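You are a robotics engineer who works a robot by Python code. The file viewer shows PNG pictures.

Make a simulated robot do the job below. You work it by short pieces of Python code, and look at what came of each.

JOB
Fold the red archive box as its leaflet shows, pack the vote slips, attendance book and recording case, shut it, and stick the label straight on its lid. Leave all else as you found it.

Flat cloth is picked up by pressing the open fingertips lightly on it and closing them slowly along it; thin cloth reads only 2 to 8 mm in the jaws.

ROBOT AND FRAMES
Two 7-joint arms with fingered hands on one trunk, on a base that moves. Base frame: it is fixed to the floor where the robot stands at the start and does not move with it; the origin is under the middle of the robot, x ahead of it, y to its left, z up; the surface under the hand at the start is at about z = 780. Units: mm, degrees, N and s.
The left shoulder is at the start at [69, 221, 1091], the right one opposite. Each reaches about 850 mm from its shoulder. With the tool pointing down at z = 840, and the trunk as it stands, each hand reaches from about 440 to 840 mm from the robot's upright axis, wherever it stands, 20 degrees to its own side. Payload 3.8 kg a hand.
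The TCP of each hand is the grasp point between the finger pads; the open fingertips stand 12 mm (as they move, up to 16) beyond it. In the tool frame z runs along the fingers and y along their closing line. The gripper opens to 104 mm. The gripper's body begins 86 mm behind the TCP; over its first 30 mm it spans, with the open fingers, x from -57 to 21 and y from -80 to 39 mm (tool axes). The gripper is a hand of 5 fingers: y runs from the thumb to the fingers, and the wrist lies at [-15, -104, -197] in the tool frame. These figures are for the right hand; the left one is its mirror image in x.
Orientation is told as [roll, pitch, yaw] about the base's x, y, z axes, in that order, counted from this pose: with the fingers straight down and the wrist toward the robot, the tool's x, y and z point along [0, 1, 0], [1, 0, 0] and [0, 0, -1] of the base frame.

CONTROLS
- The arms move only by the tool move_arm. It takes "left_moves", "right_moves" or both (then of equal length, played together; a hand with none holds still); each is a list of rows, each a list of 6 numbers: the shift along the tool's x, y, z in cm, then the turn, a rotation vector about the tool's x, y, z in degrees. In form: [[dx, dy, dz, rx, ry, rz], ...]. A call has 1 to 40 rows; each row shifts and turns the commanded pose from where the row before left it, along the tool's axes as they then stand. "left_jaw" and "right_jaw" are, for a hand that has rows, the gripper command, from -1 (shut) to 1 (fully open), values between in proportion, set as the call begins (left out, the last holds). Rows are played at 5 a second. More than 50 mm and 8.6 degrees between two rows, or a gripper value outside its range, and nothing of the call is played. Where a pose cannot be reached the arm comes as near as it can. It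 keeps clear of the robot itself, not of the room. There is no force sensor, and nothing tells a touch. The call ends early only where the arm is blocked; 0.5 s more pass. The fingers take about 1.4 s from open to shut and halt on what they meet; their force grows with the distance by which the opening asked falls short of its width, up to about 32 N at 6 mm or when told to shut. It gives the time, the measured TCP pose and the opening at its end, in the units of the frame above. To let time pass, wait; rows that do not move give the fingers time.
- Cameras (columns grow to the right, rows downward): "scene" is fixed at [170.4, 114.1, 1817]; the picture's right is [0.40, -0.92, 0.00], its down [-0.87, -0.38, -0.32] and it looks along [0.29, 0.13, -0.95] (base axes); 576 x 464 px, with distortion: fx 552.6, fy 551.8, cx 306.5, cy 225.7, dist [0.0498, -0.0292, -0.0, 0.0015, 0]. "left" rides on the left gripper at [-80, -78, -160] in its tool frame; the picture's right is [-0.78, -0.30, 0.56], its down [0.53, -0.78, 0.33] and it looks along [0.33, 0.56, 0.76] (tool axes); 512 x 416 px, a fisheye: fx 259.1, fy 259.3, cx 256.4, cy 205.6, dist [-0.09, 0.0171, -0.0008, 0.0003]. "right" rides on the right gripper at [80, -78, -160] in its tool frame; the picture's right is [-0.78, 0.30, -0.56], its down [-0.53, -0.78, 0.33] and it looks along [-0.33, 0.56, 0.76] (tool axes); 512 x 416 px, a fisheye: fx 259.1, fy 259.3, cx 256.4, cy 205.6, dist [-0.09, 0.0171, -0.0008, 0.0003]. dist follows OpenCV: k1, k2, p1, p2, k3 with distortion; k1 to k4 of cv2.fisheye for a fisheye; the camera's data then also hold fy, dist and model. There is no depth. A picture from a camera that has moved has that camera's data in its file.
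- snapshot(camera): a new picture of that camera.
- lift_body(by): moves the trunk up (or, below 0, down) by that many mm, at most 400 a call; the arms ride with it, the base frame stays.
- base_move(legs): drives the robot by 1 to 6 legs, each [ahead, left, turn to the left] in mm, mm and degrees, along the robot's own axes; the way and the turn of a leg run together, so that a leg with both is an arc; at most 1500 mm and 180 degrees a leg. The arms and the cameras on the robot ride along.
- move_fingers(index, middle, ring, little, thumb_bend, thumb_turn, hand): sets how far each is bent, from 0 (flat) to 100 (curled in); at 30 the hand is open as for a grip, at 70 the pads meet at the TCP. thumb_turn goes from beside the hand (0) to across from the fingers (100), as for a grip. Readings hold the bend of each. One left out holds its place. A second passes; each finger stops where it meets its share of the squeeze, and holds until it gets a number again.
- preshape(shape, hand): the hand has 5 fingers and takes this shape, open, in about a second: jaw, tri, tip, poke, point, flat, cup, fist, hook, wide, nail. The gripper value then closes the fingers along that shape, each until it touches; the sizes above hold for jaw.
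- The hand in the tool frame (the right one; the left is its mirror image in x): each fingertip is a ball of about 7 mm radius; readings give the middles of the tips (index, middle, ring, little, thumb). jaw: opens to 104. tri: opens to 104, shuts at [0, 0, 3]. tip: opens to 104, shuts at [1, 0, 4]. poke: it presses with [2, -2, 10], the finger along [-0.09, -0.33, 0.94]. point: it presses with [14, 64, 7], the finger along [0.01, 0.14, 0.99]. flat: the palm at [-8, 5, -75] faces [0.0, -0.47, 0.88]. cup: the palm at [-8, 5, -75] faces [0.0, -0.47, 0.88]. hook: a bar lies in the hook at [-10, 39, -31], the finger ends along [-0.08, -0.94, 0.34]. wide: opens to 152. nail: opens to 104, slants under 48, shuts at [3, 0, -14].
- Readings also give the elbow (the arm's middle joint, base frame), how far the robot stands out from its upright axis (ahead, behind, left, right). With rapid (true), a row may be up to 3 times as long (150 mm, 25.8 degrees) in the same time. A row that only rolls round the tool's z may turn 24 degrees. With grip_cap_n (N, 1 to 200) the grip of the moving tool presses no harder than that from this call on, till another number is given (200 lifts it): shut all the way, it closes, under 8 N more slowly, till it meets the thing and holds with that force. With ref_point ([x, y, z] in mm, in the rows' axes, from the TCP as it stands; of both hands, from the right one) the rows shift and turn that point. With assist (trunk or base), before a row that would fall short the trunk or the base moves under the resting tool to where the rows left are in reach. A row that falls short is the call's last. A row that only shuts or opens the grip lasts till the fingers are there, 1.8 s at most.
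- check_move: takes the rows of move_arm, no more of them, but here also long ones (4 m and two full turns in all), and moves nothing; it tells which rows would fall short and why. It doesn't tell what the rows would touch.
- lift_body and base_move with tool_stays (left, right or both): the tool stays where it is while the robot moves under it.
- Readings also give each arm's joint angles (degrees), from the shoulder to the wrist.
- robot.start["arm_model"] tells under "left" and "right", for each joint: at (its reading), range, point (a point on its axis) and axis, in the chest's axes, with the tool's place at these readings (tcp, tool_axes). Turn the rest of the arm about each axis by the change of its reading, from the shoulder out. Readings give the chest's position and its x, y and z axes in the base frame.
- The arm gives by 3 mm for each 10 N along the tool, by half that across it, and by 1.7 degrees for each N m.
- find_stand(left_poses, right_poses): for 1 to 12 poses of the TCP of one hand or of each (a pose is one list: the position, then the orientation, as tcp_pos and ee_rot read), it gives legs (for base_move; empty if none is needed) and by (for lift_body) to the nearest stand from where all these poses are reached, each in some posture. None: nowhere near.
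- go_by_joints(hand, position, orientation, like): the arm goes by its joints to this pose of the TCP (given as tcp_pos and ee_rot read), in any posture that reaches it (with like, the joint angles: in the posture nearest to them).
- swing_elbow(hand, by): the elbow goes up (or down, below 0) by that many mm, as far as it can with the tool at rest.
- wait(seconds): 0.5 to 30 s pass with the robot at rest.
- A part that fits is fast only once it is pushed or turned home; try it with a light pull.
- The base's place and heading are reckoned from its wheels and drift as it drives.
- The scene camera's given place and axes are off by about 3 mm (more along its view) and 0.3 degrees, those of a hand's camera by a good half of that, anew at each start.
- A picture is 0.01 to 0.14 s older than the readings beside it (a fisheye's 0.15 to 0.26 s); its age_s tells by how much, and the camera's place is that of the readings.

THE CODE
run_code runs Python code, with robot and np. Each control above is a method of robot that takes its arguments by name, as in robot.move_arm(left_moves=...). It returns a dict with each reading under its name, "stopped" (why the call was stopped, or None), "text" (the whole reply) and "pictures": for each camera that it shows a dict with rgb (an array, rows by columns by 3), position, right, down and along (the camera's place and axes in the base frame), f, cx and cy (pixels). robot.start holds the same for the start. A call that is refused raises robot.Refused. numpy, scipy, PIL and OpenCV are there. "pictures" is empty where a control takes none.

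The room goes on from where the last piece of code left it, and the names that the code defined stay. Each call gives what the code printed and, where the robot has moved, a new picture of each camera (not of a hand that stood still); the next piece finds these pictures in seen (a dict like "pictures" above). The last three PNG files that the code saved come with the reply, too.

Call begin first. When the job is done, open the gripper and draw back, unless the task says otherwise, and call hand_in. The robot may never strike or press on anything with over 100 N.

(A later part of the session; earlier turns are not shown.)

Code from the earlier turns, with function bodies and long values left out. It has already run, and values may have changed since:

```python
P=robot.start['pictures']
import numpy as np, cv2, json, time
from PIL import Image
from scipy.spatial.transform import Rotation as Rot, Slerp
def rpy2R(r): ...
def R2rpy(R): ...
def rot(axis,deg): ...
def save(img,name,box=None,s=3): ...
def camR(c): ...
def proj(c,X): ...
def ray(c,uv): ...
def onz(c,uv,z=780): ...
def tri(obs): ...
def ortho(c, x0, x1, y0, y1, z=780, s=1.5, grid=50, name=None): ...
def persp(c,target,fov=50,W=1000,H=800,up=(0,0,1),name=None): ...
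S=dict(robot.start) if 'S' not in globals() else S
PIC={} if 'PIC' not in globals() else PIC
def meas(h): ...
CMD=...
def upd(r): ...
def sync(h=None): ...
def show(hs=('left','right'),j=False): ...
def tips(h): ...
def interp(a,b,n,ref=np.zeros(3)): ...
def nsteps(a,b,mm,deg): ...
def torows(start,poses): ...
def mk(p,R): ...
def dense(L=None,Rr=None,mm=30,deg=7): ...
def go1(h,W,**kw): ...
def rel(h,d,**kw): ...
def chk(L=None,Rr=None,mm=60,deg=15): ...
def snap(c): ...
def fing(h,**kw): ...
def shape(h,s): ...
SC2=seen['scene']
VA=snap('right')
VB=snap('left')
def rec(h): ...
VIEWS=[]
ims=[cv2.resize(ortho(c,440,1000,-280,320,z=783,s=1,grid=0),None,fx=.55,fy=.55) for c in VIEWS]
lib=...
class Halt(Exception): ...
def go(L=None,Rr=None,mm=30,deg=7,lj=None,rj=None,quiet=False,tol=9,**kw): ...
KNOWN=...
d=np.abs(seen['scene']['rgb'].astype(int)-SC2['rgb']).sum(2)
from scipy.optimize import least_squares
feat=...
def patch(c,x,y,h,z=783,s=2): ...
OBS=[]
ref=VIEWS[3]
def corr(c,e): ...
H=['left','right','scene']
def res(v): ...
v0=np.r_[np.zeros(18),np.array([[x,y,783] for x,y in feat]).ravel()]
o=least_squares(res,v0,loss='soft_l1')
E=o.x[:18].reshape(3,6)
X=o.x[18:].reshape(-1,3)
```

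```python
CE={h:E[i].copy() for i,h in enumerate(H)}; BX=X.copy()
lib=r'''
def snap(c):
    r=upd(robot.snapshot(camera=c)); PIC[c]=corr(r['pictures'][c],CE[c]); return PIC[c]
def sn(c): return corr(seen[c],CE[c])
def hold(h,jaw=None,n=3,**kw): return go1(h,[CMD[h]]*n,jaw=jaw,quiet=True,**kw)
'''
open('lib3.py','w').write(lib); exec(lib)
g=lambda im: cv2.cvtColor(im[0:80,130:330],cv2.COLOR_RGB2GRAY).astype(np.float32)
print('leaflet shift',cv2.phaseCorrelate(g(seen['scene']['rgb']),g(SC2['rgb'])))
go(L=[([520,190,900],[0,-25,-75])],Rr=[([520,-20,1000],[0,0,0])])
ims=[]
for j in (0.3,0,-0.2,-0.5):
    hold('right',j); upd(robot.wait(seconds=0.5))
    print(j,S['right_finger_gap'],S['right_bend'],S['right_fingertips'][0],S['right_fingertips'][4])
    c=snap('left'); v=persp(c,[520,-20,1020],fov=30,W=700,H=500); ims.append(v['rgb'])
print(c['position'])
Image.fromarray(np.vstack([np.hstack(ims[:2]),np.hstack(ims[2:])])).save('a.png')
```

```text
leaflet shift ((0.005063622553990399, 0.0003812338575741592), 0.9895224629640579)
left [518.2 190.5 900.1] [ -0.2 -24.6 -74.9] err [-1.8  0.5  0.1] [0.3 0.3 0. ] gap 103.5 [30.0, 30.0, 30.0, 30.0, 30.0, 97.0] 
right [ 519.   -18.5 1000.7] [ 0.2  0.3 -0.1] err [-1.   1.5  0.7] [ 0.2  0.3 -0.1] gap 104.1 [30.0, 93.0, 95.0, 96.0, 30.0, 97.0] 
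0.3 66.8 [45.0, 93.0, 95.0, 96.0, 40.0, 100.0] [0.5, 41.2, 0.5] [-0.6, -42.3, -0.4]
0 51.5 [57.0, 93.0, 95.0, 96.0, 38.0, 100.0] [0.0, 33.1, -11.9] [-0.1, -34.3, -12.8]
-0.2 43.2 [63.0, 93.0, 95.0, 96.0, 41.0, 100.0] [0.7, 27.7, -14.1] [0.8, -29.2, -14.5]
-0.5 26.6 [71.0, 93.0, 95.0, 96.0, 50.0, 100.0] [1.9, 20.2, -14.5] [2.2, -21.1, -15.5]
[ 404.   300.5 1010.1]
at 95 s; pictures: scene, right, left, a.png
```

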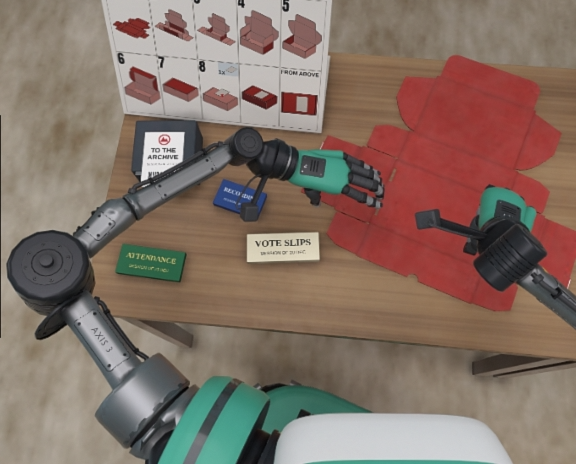

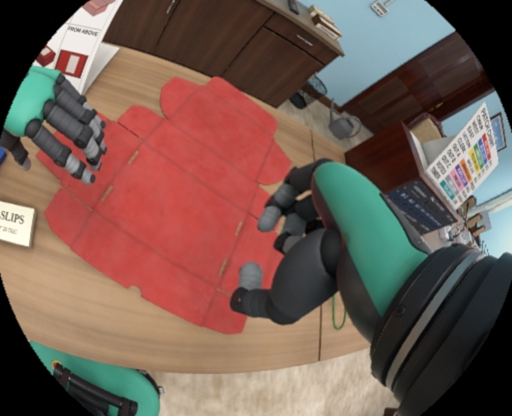

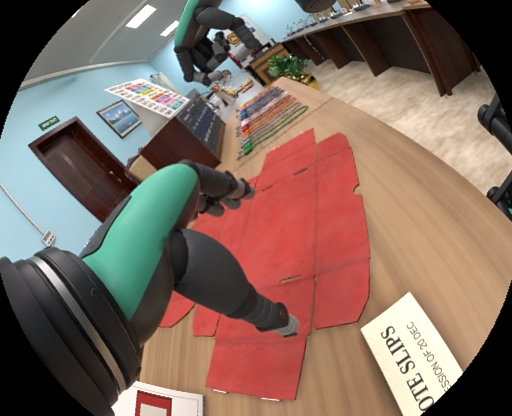

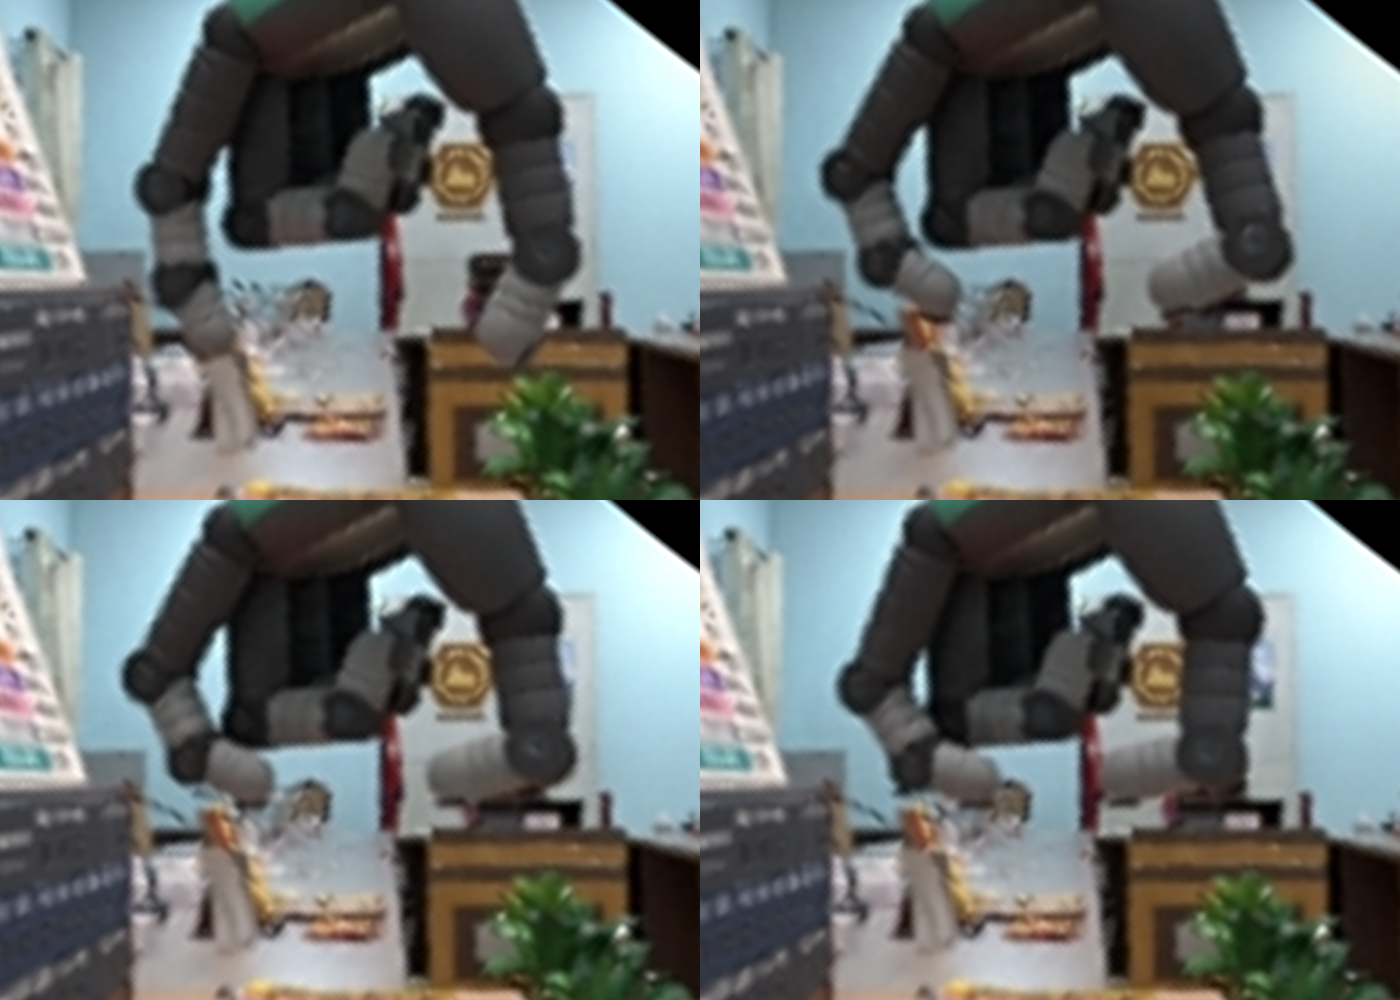

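```python
go(Rr=[([480,-90,900],[0,0,0])],rj=-0.25)
fing('right',index=0); upd(robot.wait(seconds=0.5)); print(S['right_fingertips'])
chk(L=[([650,62,860],[0,0,-90]),([650,62,790],[0,0,-90])])
go(L=[([650,62,860],[0,0,-90]),([650,62,802],[0,0,-90])])
for z in (798,795,793,791,789):
    go(L=[([650,62,z],[0,0,-90])],quiet=True); print(z,meas('left')[0],S['left_ee_rot'],tips('left')[:,2],S['left_bend'])
```

```text
right [477.7 -89.2 898.1] [0.3 0.3 0. ] err [-2.3  0.8 -1.9] [ 0.3  0.3 -0. ] gap 38.5 [65.0, 93.0, 95.0, 96.0, 44.0, 100.0] 
[[10.4, 78.7, -15.3], [-8.9, -4.4, -47.8], [-24.5, -6.6, -55.6], [-35.6, -7.3, -60.3], [1.2, -26.8, -13.7]]
6 left hand would fall short: row 3, 4, 5, 6 (row 3: joint 1, 2 at its end (1 is at the shoulder); short by 6.0 mm and 1.0 degrees; another posture of the arm reaches the last pose; with assist the robot looks for a place from which the rows are in reach)
left fingertips at the last pose, as now bent (base frame): [[643.0, 4.0, 785.0], [660.0, 3.0, 784.0], [677.0, 2.0, 788.0], [692.0, 5.0, 807.0], [649.0, 121.0, 787.0]]
NOTE ['left hand out of reach, approached as far as the arm can: row 6 (row 6: joint 1, 2 at its end (1 is at the shoulder); short by 27.0 mm and 4.0 degrees)']
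left [611.7  97.8 869.1] [  0.4  -6.8 -86. ] err [-38.3  35.8  67.1] [-6.8 -0.6  4. ] gap 103.5 [30.0, 30.0, 30.0, 30.0, 30.0, 97.0] [-67.0, 147.0, 62.8, 67.0, 151.4, -55.9, -76.0]
Traceback (most recent call last):
  File "code14", line 5, in <module>
    go(L=[([650,62,860],[0,0,-90]),([650,62,802],[0,0,-90])])
    ~~^^^^^^^^^^^^^^^^^^^^^^^^^^^^^^^^^^^^^^^^^^^^^^^^^^^^^^^
Halt: move fell short
at 100 s; pictures: scene, right, left
```

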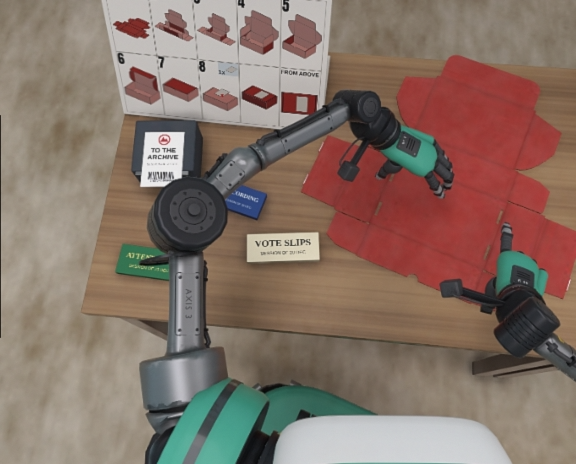

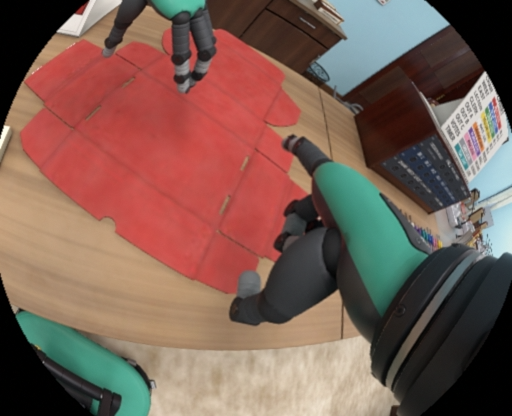

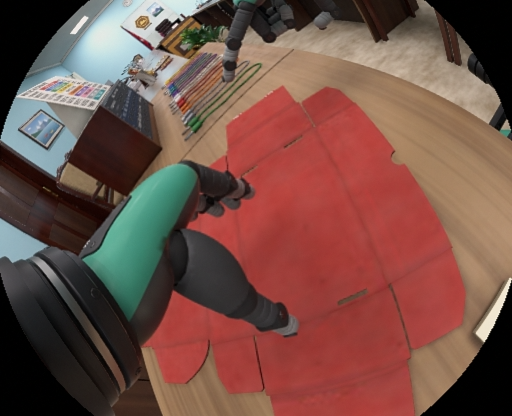

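```python
lib=r'''
from scipy.optimize import least_squares
AM=robot.start['arm_model']
def chest(): return np.array(S['chest position'],float),np.array(S['chest axes'],float).T
def fk(h,q,ch=None,pts=False):
    m=AM[h]; R=np.eye(3); t=np.zeros(3); out=[]
    for i in range(7):
        a=np.array(m['axis'][i]); p=np.array(m['point'][i])
        out.append(R@p+t)
        Q=Rot.from_rotvec(a/np.linalg.norm(a)*np.radians(q[i]-m['at'][i])).as_matrix()
        t=R@(p-Q@p)+t; R=R@Q
    c,C=ch or chest()
    P_=c+C@(R@np.array(m['tcp'])+t); RR=C@R@np.array(m['tool_axes']).T
    if pts: return c+np.array(out)@C.T
    return P_,RR
def ik(h,p,R,q0,ch=None,wm=0.02,we=0.0,ez=None):
    p,R=mk(p,R); rg=np.array(AM[h]['range']); mid=rg.mean(1); half=(rg[:,1]-rg[:,0])/2
    def f(q):
        a,B=fk(h,q,ch)
        r=[(a-p),np.degrees(Rot.from_matrix(B@R.T).as_rotvec())*3,wm*50*((q-mid)/half)**3]
        if ez is not None: r.append([0.05*(fk(h,q,ch,True)[3][2]-ez)])
        return np.concatenate(r)
    o=least_squares(f,np.clip(q0,rg[:,0]+.1,rg[:,1]-.1),bounds=(rg[:,0],rg[:,1]),max_nfev=60)
    return o.x,float(np.linalg.norm(o.fun[:6])),float(np.min(np.minimum(o.x-rg[:,0],rg[:,1]-o.x)))
QN={'right':np.array([80,30,-50,90,50,-80,40.]),'left':np.array([80,30,-50,90,50,-80,40.])}
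def gbj(h,p,R,like=None):
    p,R=mk(p,R); kw={} if like is None else {'like':[float(v) for v in like]}
    r=upd(robot.go_by_joints(hand=h,position=[float(v) for v in p],orientation=[float(v) for v in R2rpy(R)],**kw))
    CMD[h]=(p,R); show([h],True); sync(h); return r
_go=go
def go(L=None,Rr=None,check=True,**kw):
    if check:
        out=dense(L,Rr,40,8); N=len(next(iter(out.values())))
        if N>40: out=dense(L,Rr,120,20)
        r=robot.check_move(**{h+'_moves':torows(CMD[h],out[h][:40]) for h in out})
        if 'every row is in reach' not in r['text']:
            print('CHECK',len(next(iter(out.values()))),r['text'].split('fingertips')[0]); raise Halt('would fall short')
    return _go(L,Rr,**kw)
'''
open('lib4.py','w').write(lib); exec(lib)
for h in ('left','right'):
    p,R=fk(h,S[h+'_joint angles']); print(p,R2rpy(R),meas(h)[0],S[h+'_ee_rot'],S[h+'_joint angles'])
for yaw in (0,-30,-45,-60,-90):
  for q0 in ([80,30,50,90,50,-80,-40],[80,30,-50,90,50,-80,40],[90,40,60,90,-40,-80,-50]):
    q,e,m=ik('left',[650,62,790],[0,0,yaw],q0); print(yaw,q,round(e,1),round(m),fk('left',q,pts=True)[3])
```

```text
[611.2  99.2 869.2] [  0.3  -6.8 -85.9] [611.7  97.8 869.1] [0.4, -6.8, -86.0] [-67.0, 147.0, 62.8, 67.0, 151.4, -55.9, -76.0]
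[477.4 -87.4 899. ] [ 0.2  0.3 -0. ] [477.6 -88.9 898.3] [0.2, 0.3, 0.0] [78.2, 44.9, -65.8, 127.7, 45.0, -95.3, 71.4]
0 [ 64.9  19.3 -54.5  81.   25.  -76.2  46.7] 0.0 39 [304.7 295.7 936.2]
0 [ 76.6  24.8 -72.1  81.   36.4 -70.6  56.6] 0.0 44 [322.2 318.9 983.4]
0 [ 53.9   8.6 -35.6  81.   10.1 -80.3  33.5] 0.0 32 [280.9 248.6 892.7]
-30 [ 56.3  14.4 -35.   78.1  34.5 -71.7   1.3] 0.0 37 [286.3 278.1 905. ]
-30 [ 71.4  27.  -62.1  78.1  52.1 -60.   14.8] 0.0 50 [309.4 331.2 967.1]
-30 [ 53.4   9.9 -28.4  78.1  29.3 -74.2  -2.9] 0.0 33 [280.  258.1 893.2]
-45 [ 59.7  15.8 -36.1  72.6  47.9 -70.5 -16.7] 0.0 39 [295.8 284.6 919. ]
-45 [ 74.5  27.3 -64.4  72.6  67.7 -56.9  -7.2] 0.0 50 [315.  332.1 979.4]
-45 [ 55.5   8.8 -25.   72.6  38.7 -75.5 -22.3] 0.0 32 [287.8 254.1 901.2]
-60 [ 68.6  19.8 -48.   64.3  68.5 -67.3 -33.2] 0.0 43 [314.7 300.2 954.8]
-60 [ 75.4  24.2 -62.   64.3  79.5 -60.7 -31.1] 0.0 47 [322.  317.9 982.1]
-60 [ 60.2   9.  -25.8  64.3  49.5 -77.7 -39.7] 0.0 32 [302.8 254.9 920.1]
-90 [ 82.9  11.  -61.2  35.   94.8 -77.  -75.1] 0.0 33 [ 348.2  252.4 1011.9]
-90 [ 82.9  11.  -61.2  35.   94.8 -77.  -75.1] 0.0 33 [ 348.2  252.4 1011.9]
-90 [ 75.9   4.4 -31.3  35.   65.8 -85.4 -76.5] 0.0 27 [341.8 229.1 988.2]
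at 100 s; pictures: none, as the robot has not moved
```

```python
go(L=[([500,220,1000],[0,-10,-50])]); show(j=True)
q,e,m=ik('left',[520,200,1000],[0,-10,-45],[70,25,-55,90,60,-60,0]); print(q,e,m)
q0=np.array(S['left_joint angles'])
for t in np.linspace(0,1,6): print(fk('left',q0+(q-q0)*t)[0], fk('left',q0+(q-q0)*t,pts=True)[[3,5]].ravel())
```

```text
left [497.4 219.1 997.8] [  0.1 -10.6 -50. ] err [-2.6 -0.9 -2.2] [-0.4 -0.5  0. ] gap 103.5 [30.0, 30.0, 30.0, 30.0, 30.0, 97.0] 
left [497.4 219.1 997.8] [  0.1 -10.6 -50. ] err [-2.6 -0.9 -2.2] [-0.4 -0.5  0. ] gap 103.5 [30.0, 30.0, 30.0, 30.0, 30.0, 97.0] [-18.5, 104.6, 38.4, 116.5, 120.0, -45.2, -21.3]
right [477.6 -89.7 898.6] [0.3 0.3 0. ] err [-2.4  0.3 -1.4] [ 0.3  0.3 -0. ] gap 109.4 [0.0, 93.0, 95.0, 96.0, 44.0, 100.0] [78.1, 45.1, -65.7, 127.7, 45.0, -95.2, 71.3]
[ 73.2  68.8 -43.1 114.7  91.8 -65.4  -3.5] 0.009995942739428647 29.320001949959646
[497.  219.9 997.7] [ 133.3  499.8 1159.9  418.5  335.8 1172.2]
[ 496.9  272.  1000.2] [ 104.1  509.9 1134.7  403.3  378.  1173.5]
[496.6 291.8 995.2] [  96.   513.8 1100.3  397.2  397.7 1165.3]
[501.9 280.3 989.7] [ 110.5  511.1 1068.2  403.9  391.2 1157.4]
[511.3 245.5 990.6] [ 143.8  501.9 1049.5  419.4  359.4 1159.7]
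[ 520.  200. 1000.] [ 186.9  486.8 1052.1  433.7  307.6 1176.1]
at 102 s; pictures: scene, left
```

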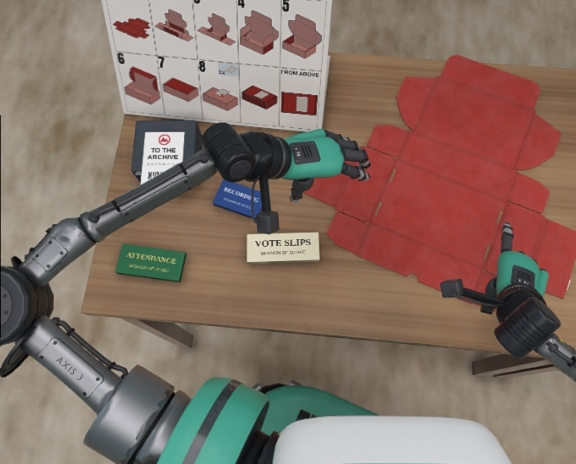

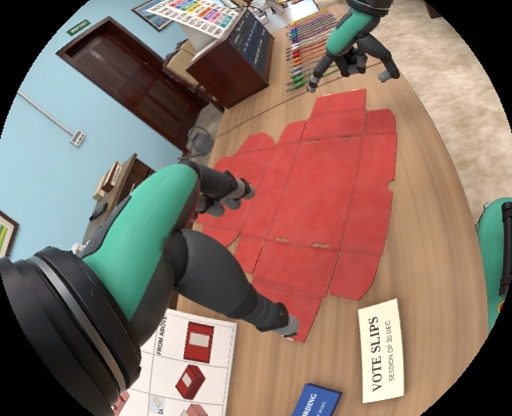

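```python
gbj('left',[520,200,1000],[0,-10,-45],like=[75,55,-55,113,80,-65,5])
go(L=[([630,65,860],[0,0,-70]),([630,65,802],[0,0,-70])]); show(['left'],True)
for z in (798,795,793,791,789):
    go(L=[([630,65,z],[0,0,-70])],quiet=True); print(z,meas('left')[0],S['left_ee_rot'],tips('left')[:,2],S['left_bend'])
```

```text
left [519.2 199.9 998.3] [  0.3 -10.  -45.1] err [-0.8 -0.1 -1.7] [ 0.2 -0.2 -0. ] gap 103.6 [30.0, 30.0, 30.0, 30.0, 30.0, 97.0] [73.5, 69.1, -42.9, 115.1, 91.9, -65.5, -3.5]
left [627.8  62.8 805.5] [ -0.2  -0.2 -70.1] err [-2.2 -2.2  3.5] [-0.3  0.1 -0.1] gap 103.6 [30.0, 30.0, 30.0, 30.0, 30.0, 97.0] 
left [627.8  62.8 805.5] [ -0.2  -0.2 -70.1] err [-2.2 -2.2  3.5] [-0.3  0.1 -0.1] gap 103.6 [30.0, 30.0, 30.0, 30.0, 30.0, 97.0] [74.9, 26.1, -59.7, 67.9, 84.2, -66.5, -40.0]
798 [629.7  63.1 800.1] [-0.3, -0.2, -70.0] [797.4 796.1 800.8 818.6 798. ] [30.0, 30.0, 30.0, 30.0, 30.0, 97.0]
795 [629.7  63.7 798.5] [-0.2, -0.2, -70.1] [795.8 794.6 799.2 817.  796.4] [30.0, 30.0, 30.0, 30.0, 30.0, 97.0]
793 [629.7  63.4 794.4] [-0.2, -0.2, -70.1] [791.7 790.5 795.1 812.9 792.3] [30.0, 30.0, 30.0, 30.0, 30.0, 97.0]
791 [629.4  63.9 792.9] [-0.1, -0.5, -70.2] [790.5 789.4 794.  811.8 790.5] [30.0, 30.0, 30.0, 30.0, 30.0, 97.0]
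789 [629.4  64.3 792.5] [0.0, -0.7, -70.0] [790.3 789.2 793.8 811.7 789.9] [30.0, 30.0, 30.0, 30.0, 30.0, 97.0]
at 110 s; pictures: scene, left
```

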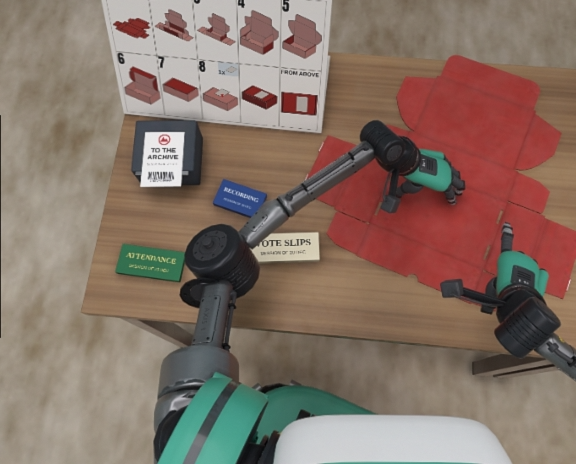

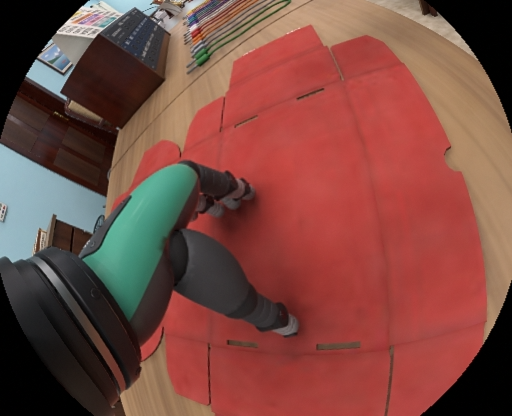

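```python
go(L=[([630,65,788],[0,0,-70])],quiet=True)
go(Rr=[([472,-55,830],[0,-2,0]),([472,-55,786],[0,-2,0])]); show(['right'],True)
for z in (781,778,776,774,772):
    go(Rr=[([472,-55,z],[0,-2,0])],quiet=True); print(z,meas('right')[0],S['right_ee_rot'],tips('right')[4],S['right_fingertips'][4])
c=snap('right'); persp(c,[470,-55,785],fov=40,name='a.png');
```

```text
right [470.8 -54.6 787.1] [-0.1 -2.   0. ] err [-1.2  0.4  1.1] [-0.1  0.  -0. ] gap 109.4 [0.0, 93.0, 95.0, 96.0, 44.0, 100.0] 
right [470.8 -54.6 787.1] [-0.1 -2.   0. ] err [-1.2  0.4  1.1] [-0.1  0.  -0. ] gap 109.4 [0.0, 93.0, 95.0, 96.0, 44.0, 100.0] [69.8, 40.2, -78.9, 123.5, 25.9, -87.4, 79.3]
781 [472.7 -53.1 780.4] [-0.2, -2.0, -0.1] [445.4 -51.8 793.2] [1.2, -26.8, -13.7]
778 [473.6 -53.7 778.5] [-0.1, -2.0, 0.0] [446.3 -52.5 791.3] [1.2, -26.8, -13.7]
776 [470.8 -52.8 776.3] [-0.1, -2.0, 0.0] [443.5 -51.6 789.1] [1.2, -26.8, -13.7]
774 [471.3 -53.3 773.4] [-0.1, -2.0, 0.0] [444.  -52.1 786.2] [1.2, -26.8, -13.7]
772 [471.3 -53.6 773.1] [-0.1, -2.0, 0.0] [444.  -52.4 785.9] [1.2, -26.8, -13.7]
at 115 s; pictures: scene, right, a.png
```

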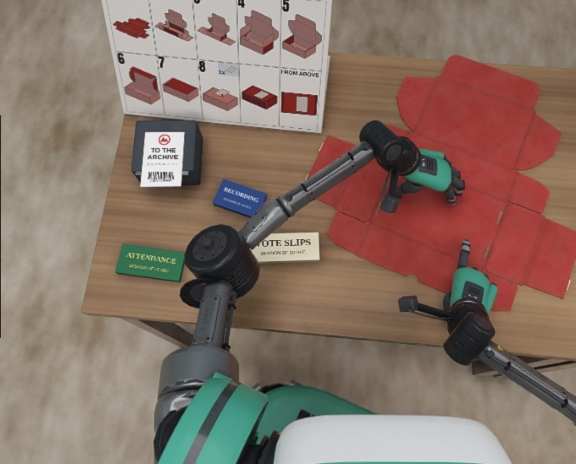

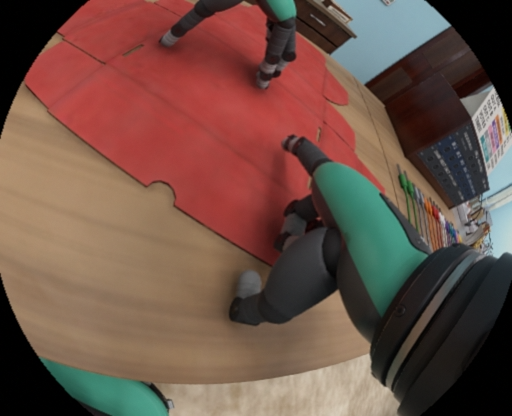

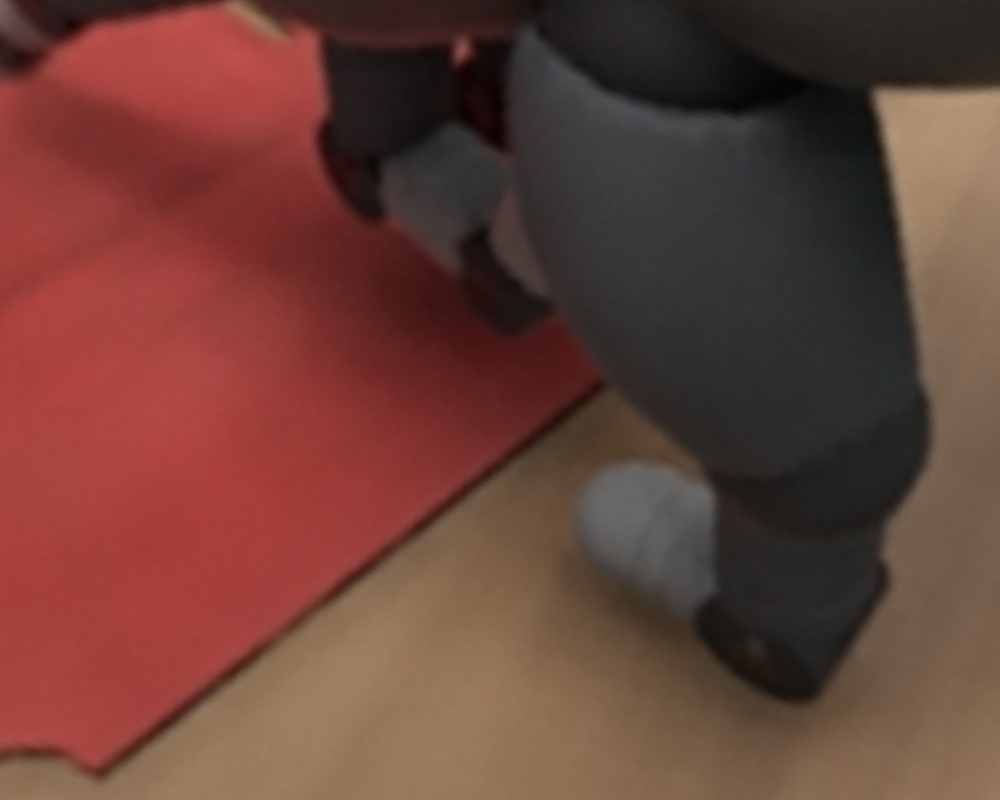

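```python
go(Rr=[([472,-55,770.5],[0,-2,0])],quiet=True); print(meas('right')[0],S['right_ee_rot'],tips('right')[4],S['right_fingertips'][4])
ims=[]
for x in (484,490,495):
    go(Rr=[([x,-55,771],[0,-2,0])],mm=3,quiet=True); print(x,meas('right')[0],S['right_ee_rot'],tips('right')[4],S['right_fingertips'][4])
    c=snap('right'); ims.append(persp(c,[470,-45,785],fov=35,W=480,H=480)['rgb'])
Image.fromarray(np.hstack(ims)).save('a.png')
```

```text
[470.6 -54.7 773.1] [0.1, -1.8, -0.1] [443.4 -53.5 786. ] [1.2, -26.8, -13.7]
484 [483.6 -53.9 772.5] [0.0, -1.8, -0.1] [454.8 -53.1 786.5] [0.7, -28.3, -14.9]
490 [489.2 -53.5 774.8] [0.0, -1.7, 0.1] [460.5 -52.9 788.9] [0.7, -28.3, -14.9]
495 [493.  -52.9 774.3] [0.0, -1.7, 0.2] [463.4 -51.7 787.8] [1.3, -29.2, -14.4]
at 118 s; pictures: scene, right, a.png
```

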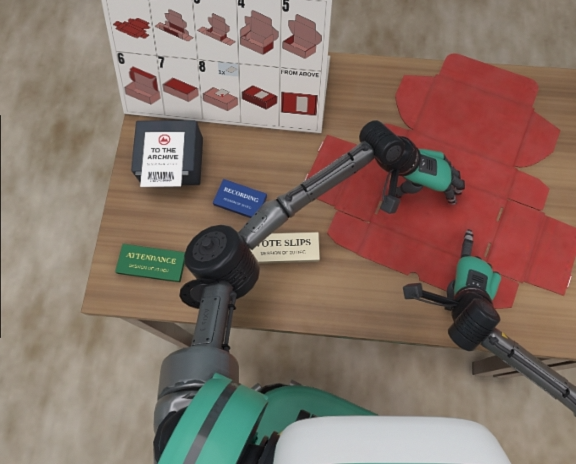

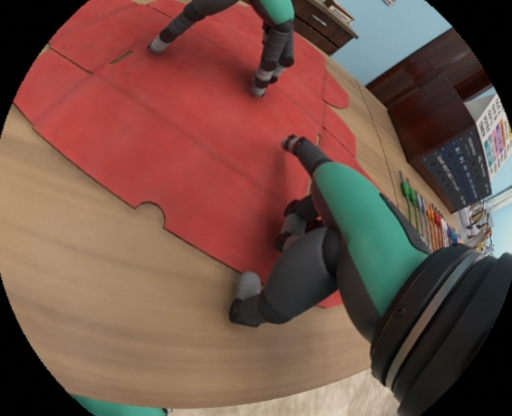

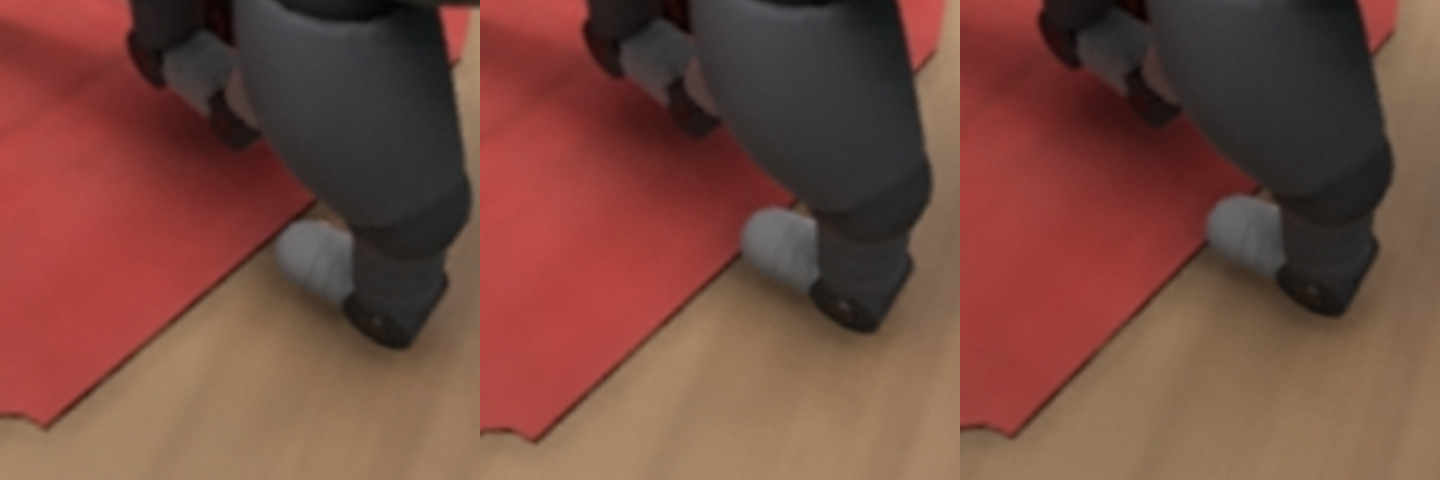

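```python
ims=[]
for x,z in ((495,777),(496,786)):
    go(Rr=[([x,-55,z],[0,-2,0])],mm=2,quiet=True); print(x,meas('right')[0],S['right_ee_rot'],tips('right')[4],S['right_fingertips'][4])
    c=snap('right'); ims.append(persp(c,[470,-25,785],fov=50,W=700,H=600)['rgb'])
Image.fromarray(np.hstack(ims)).save('a.png')
c=snap('left'); persp(c,[480,-30,785],fov=50,name='b.png');
```

```text
495 [494.1 -53.  774.4] [-0.1, -2.0, 0.1] [464.6 -52.6 787.5] [0.4, -29.0, -14.1]
496 [496.6 -53.8 784.8] [-0.1, -2.0, -0.1] [468.7 -52.6 798.3] [1.1, -27.4, -14.5]
at 121 s; pictures: scene, right, a.png, b.png
```

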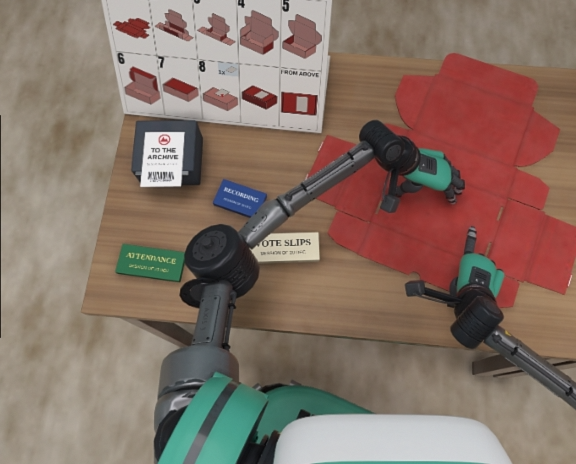

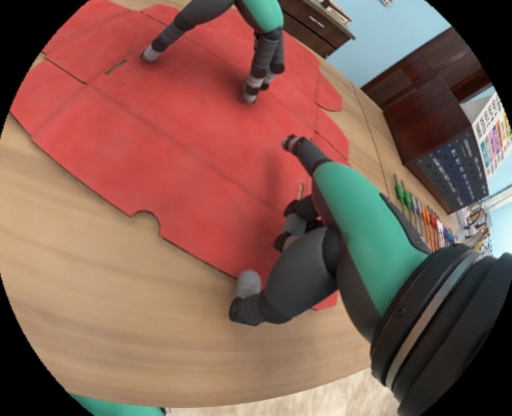

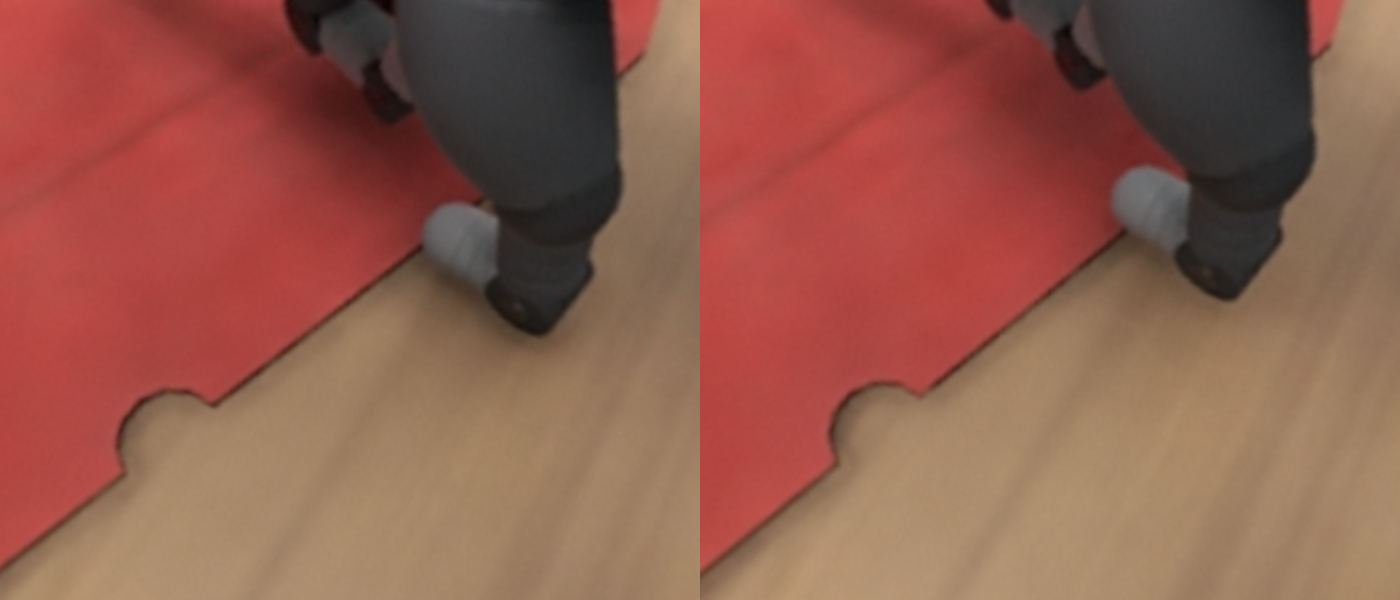

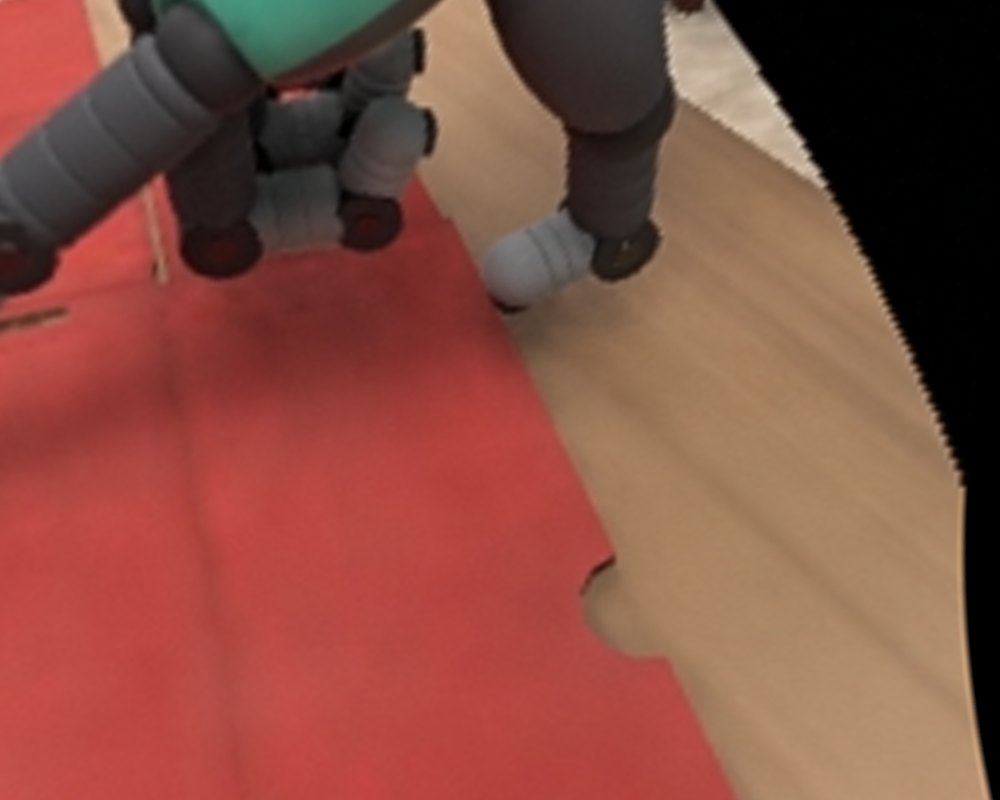

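```python
CV=[corr(c,CE[c['hand']]) for c in VIEWS]
acc=[]
for i in (1,4,5,7,8,9,10,2,0):
    im=ortho(CV[i],450,790,-270,310,z=781.2,s=2.6,grid=0).astype(np.float32); acc.append(im)
med=np.median(np.array(acc),0).astype(np.uint8)
def grid(im,x1,y1,s,g=10):
    ov=im.copy()
    for r in range(0,int(im.shape[0]/s)+1):
        if (x1-r)%g==0: cv2.line(ov,(0,int(r*s)),(im.shape[1],int(r*s)),(255,255,255) if (x1-r)%50 else (0,255,255),1)
    for r in range(0,int(im.shape[1]/s)+1):
        if (y1-r)%g==0: cv2.line(ov,(int(r*s),0),(int(r*s),im.shape[0]),(255,255,255) if (y1-r)%50 else (0,255,255),1)
    return cv2.addWeighted(im,.85,ov,.15,0)
Image.fromarray(med).save('a.png')
acc=[ortho(CV[i],740,1000,-180,220,z=781.8,s=3,grid=0).astype(np.float32) for i in (1,4,5,7,3,8,2)]
Image.fromarray(np.median(np.array(acc),0).astype(np.uint8)).save('b.png')
```

```text
at 121 s; pictures: a.png, b.png
```

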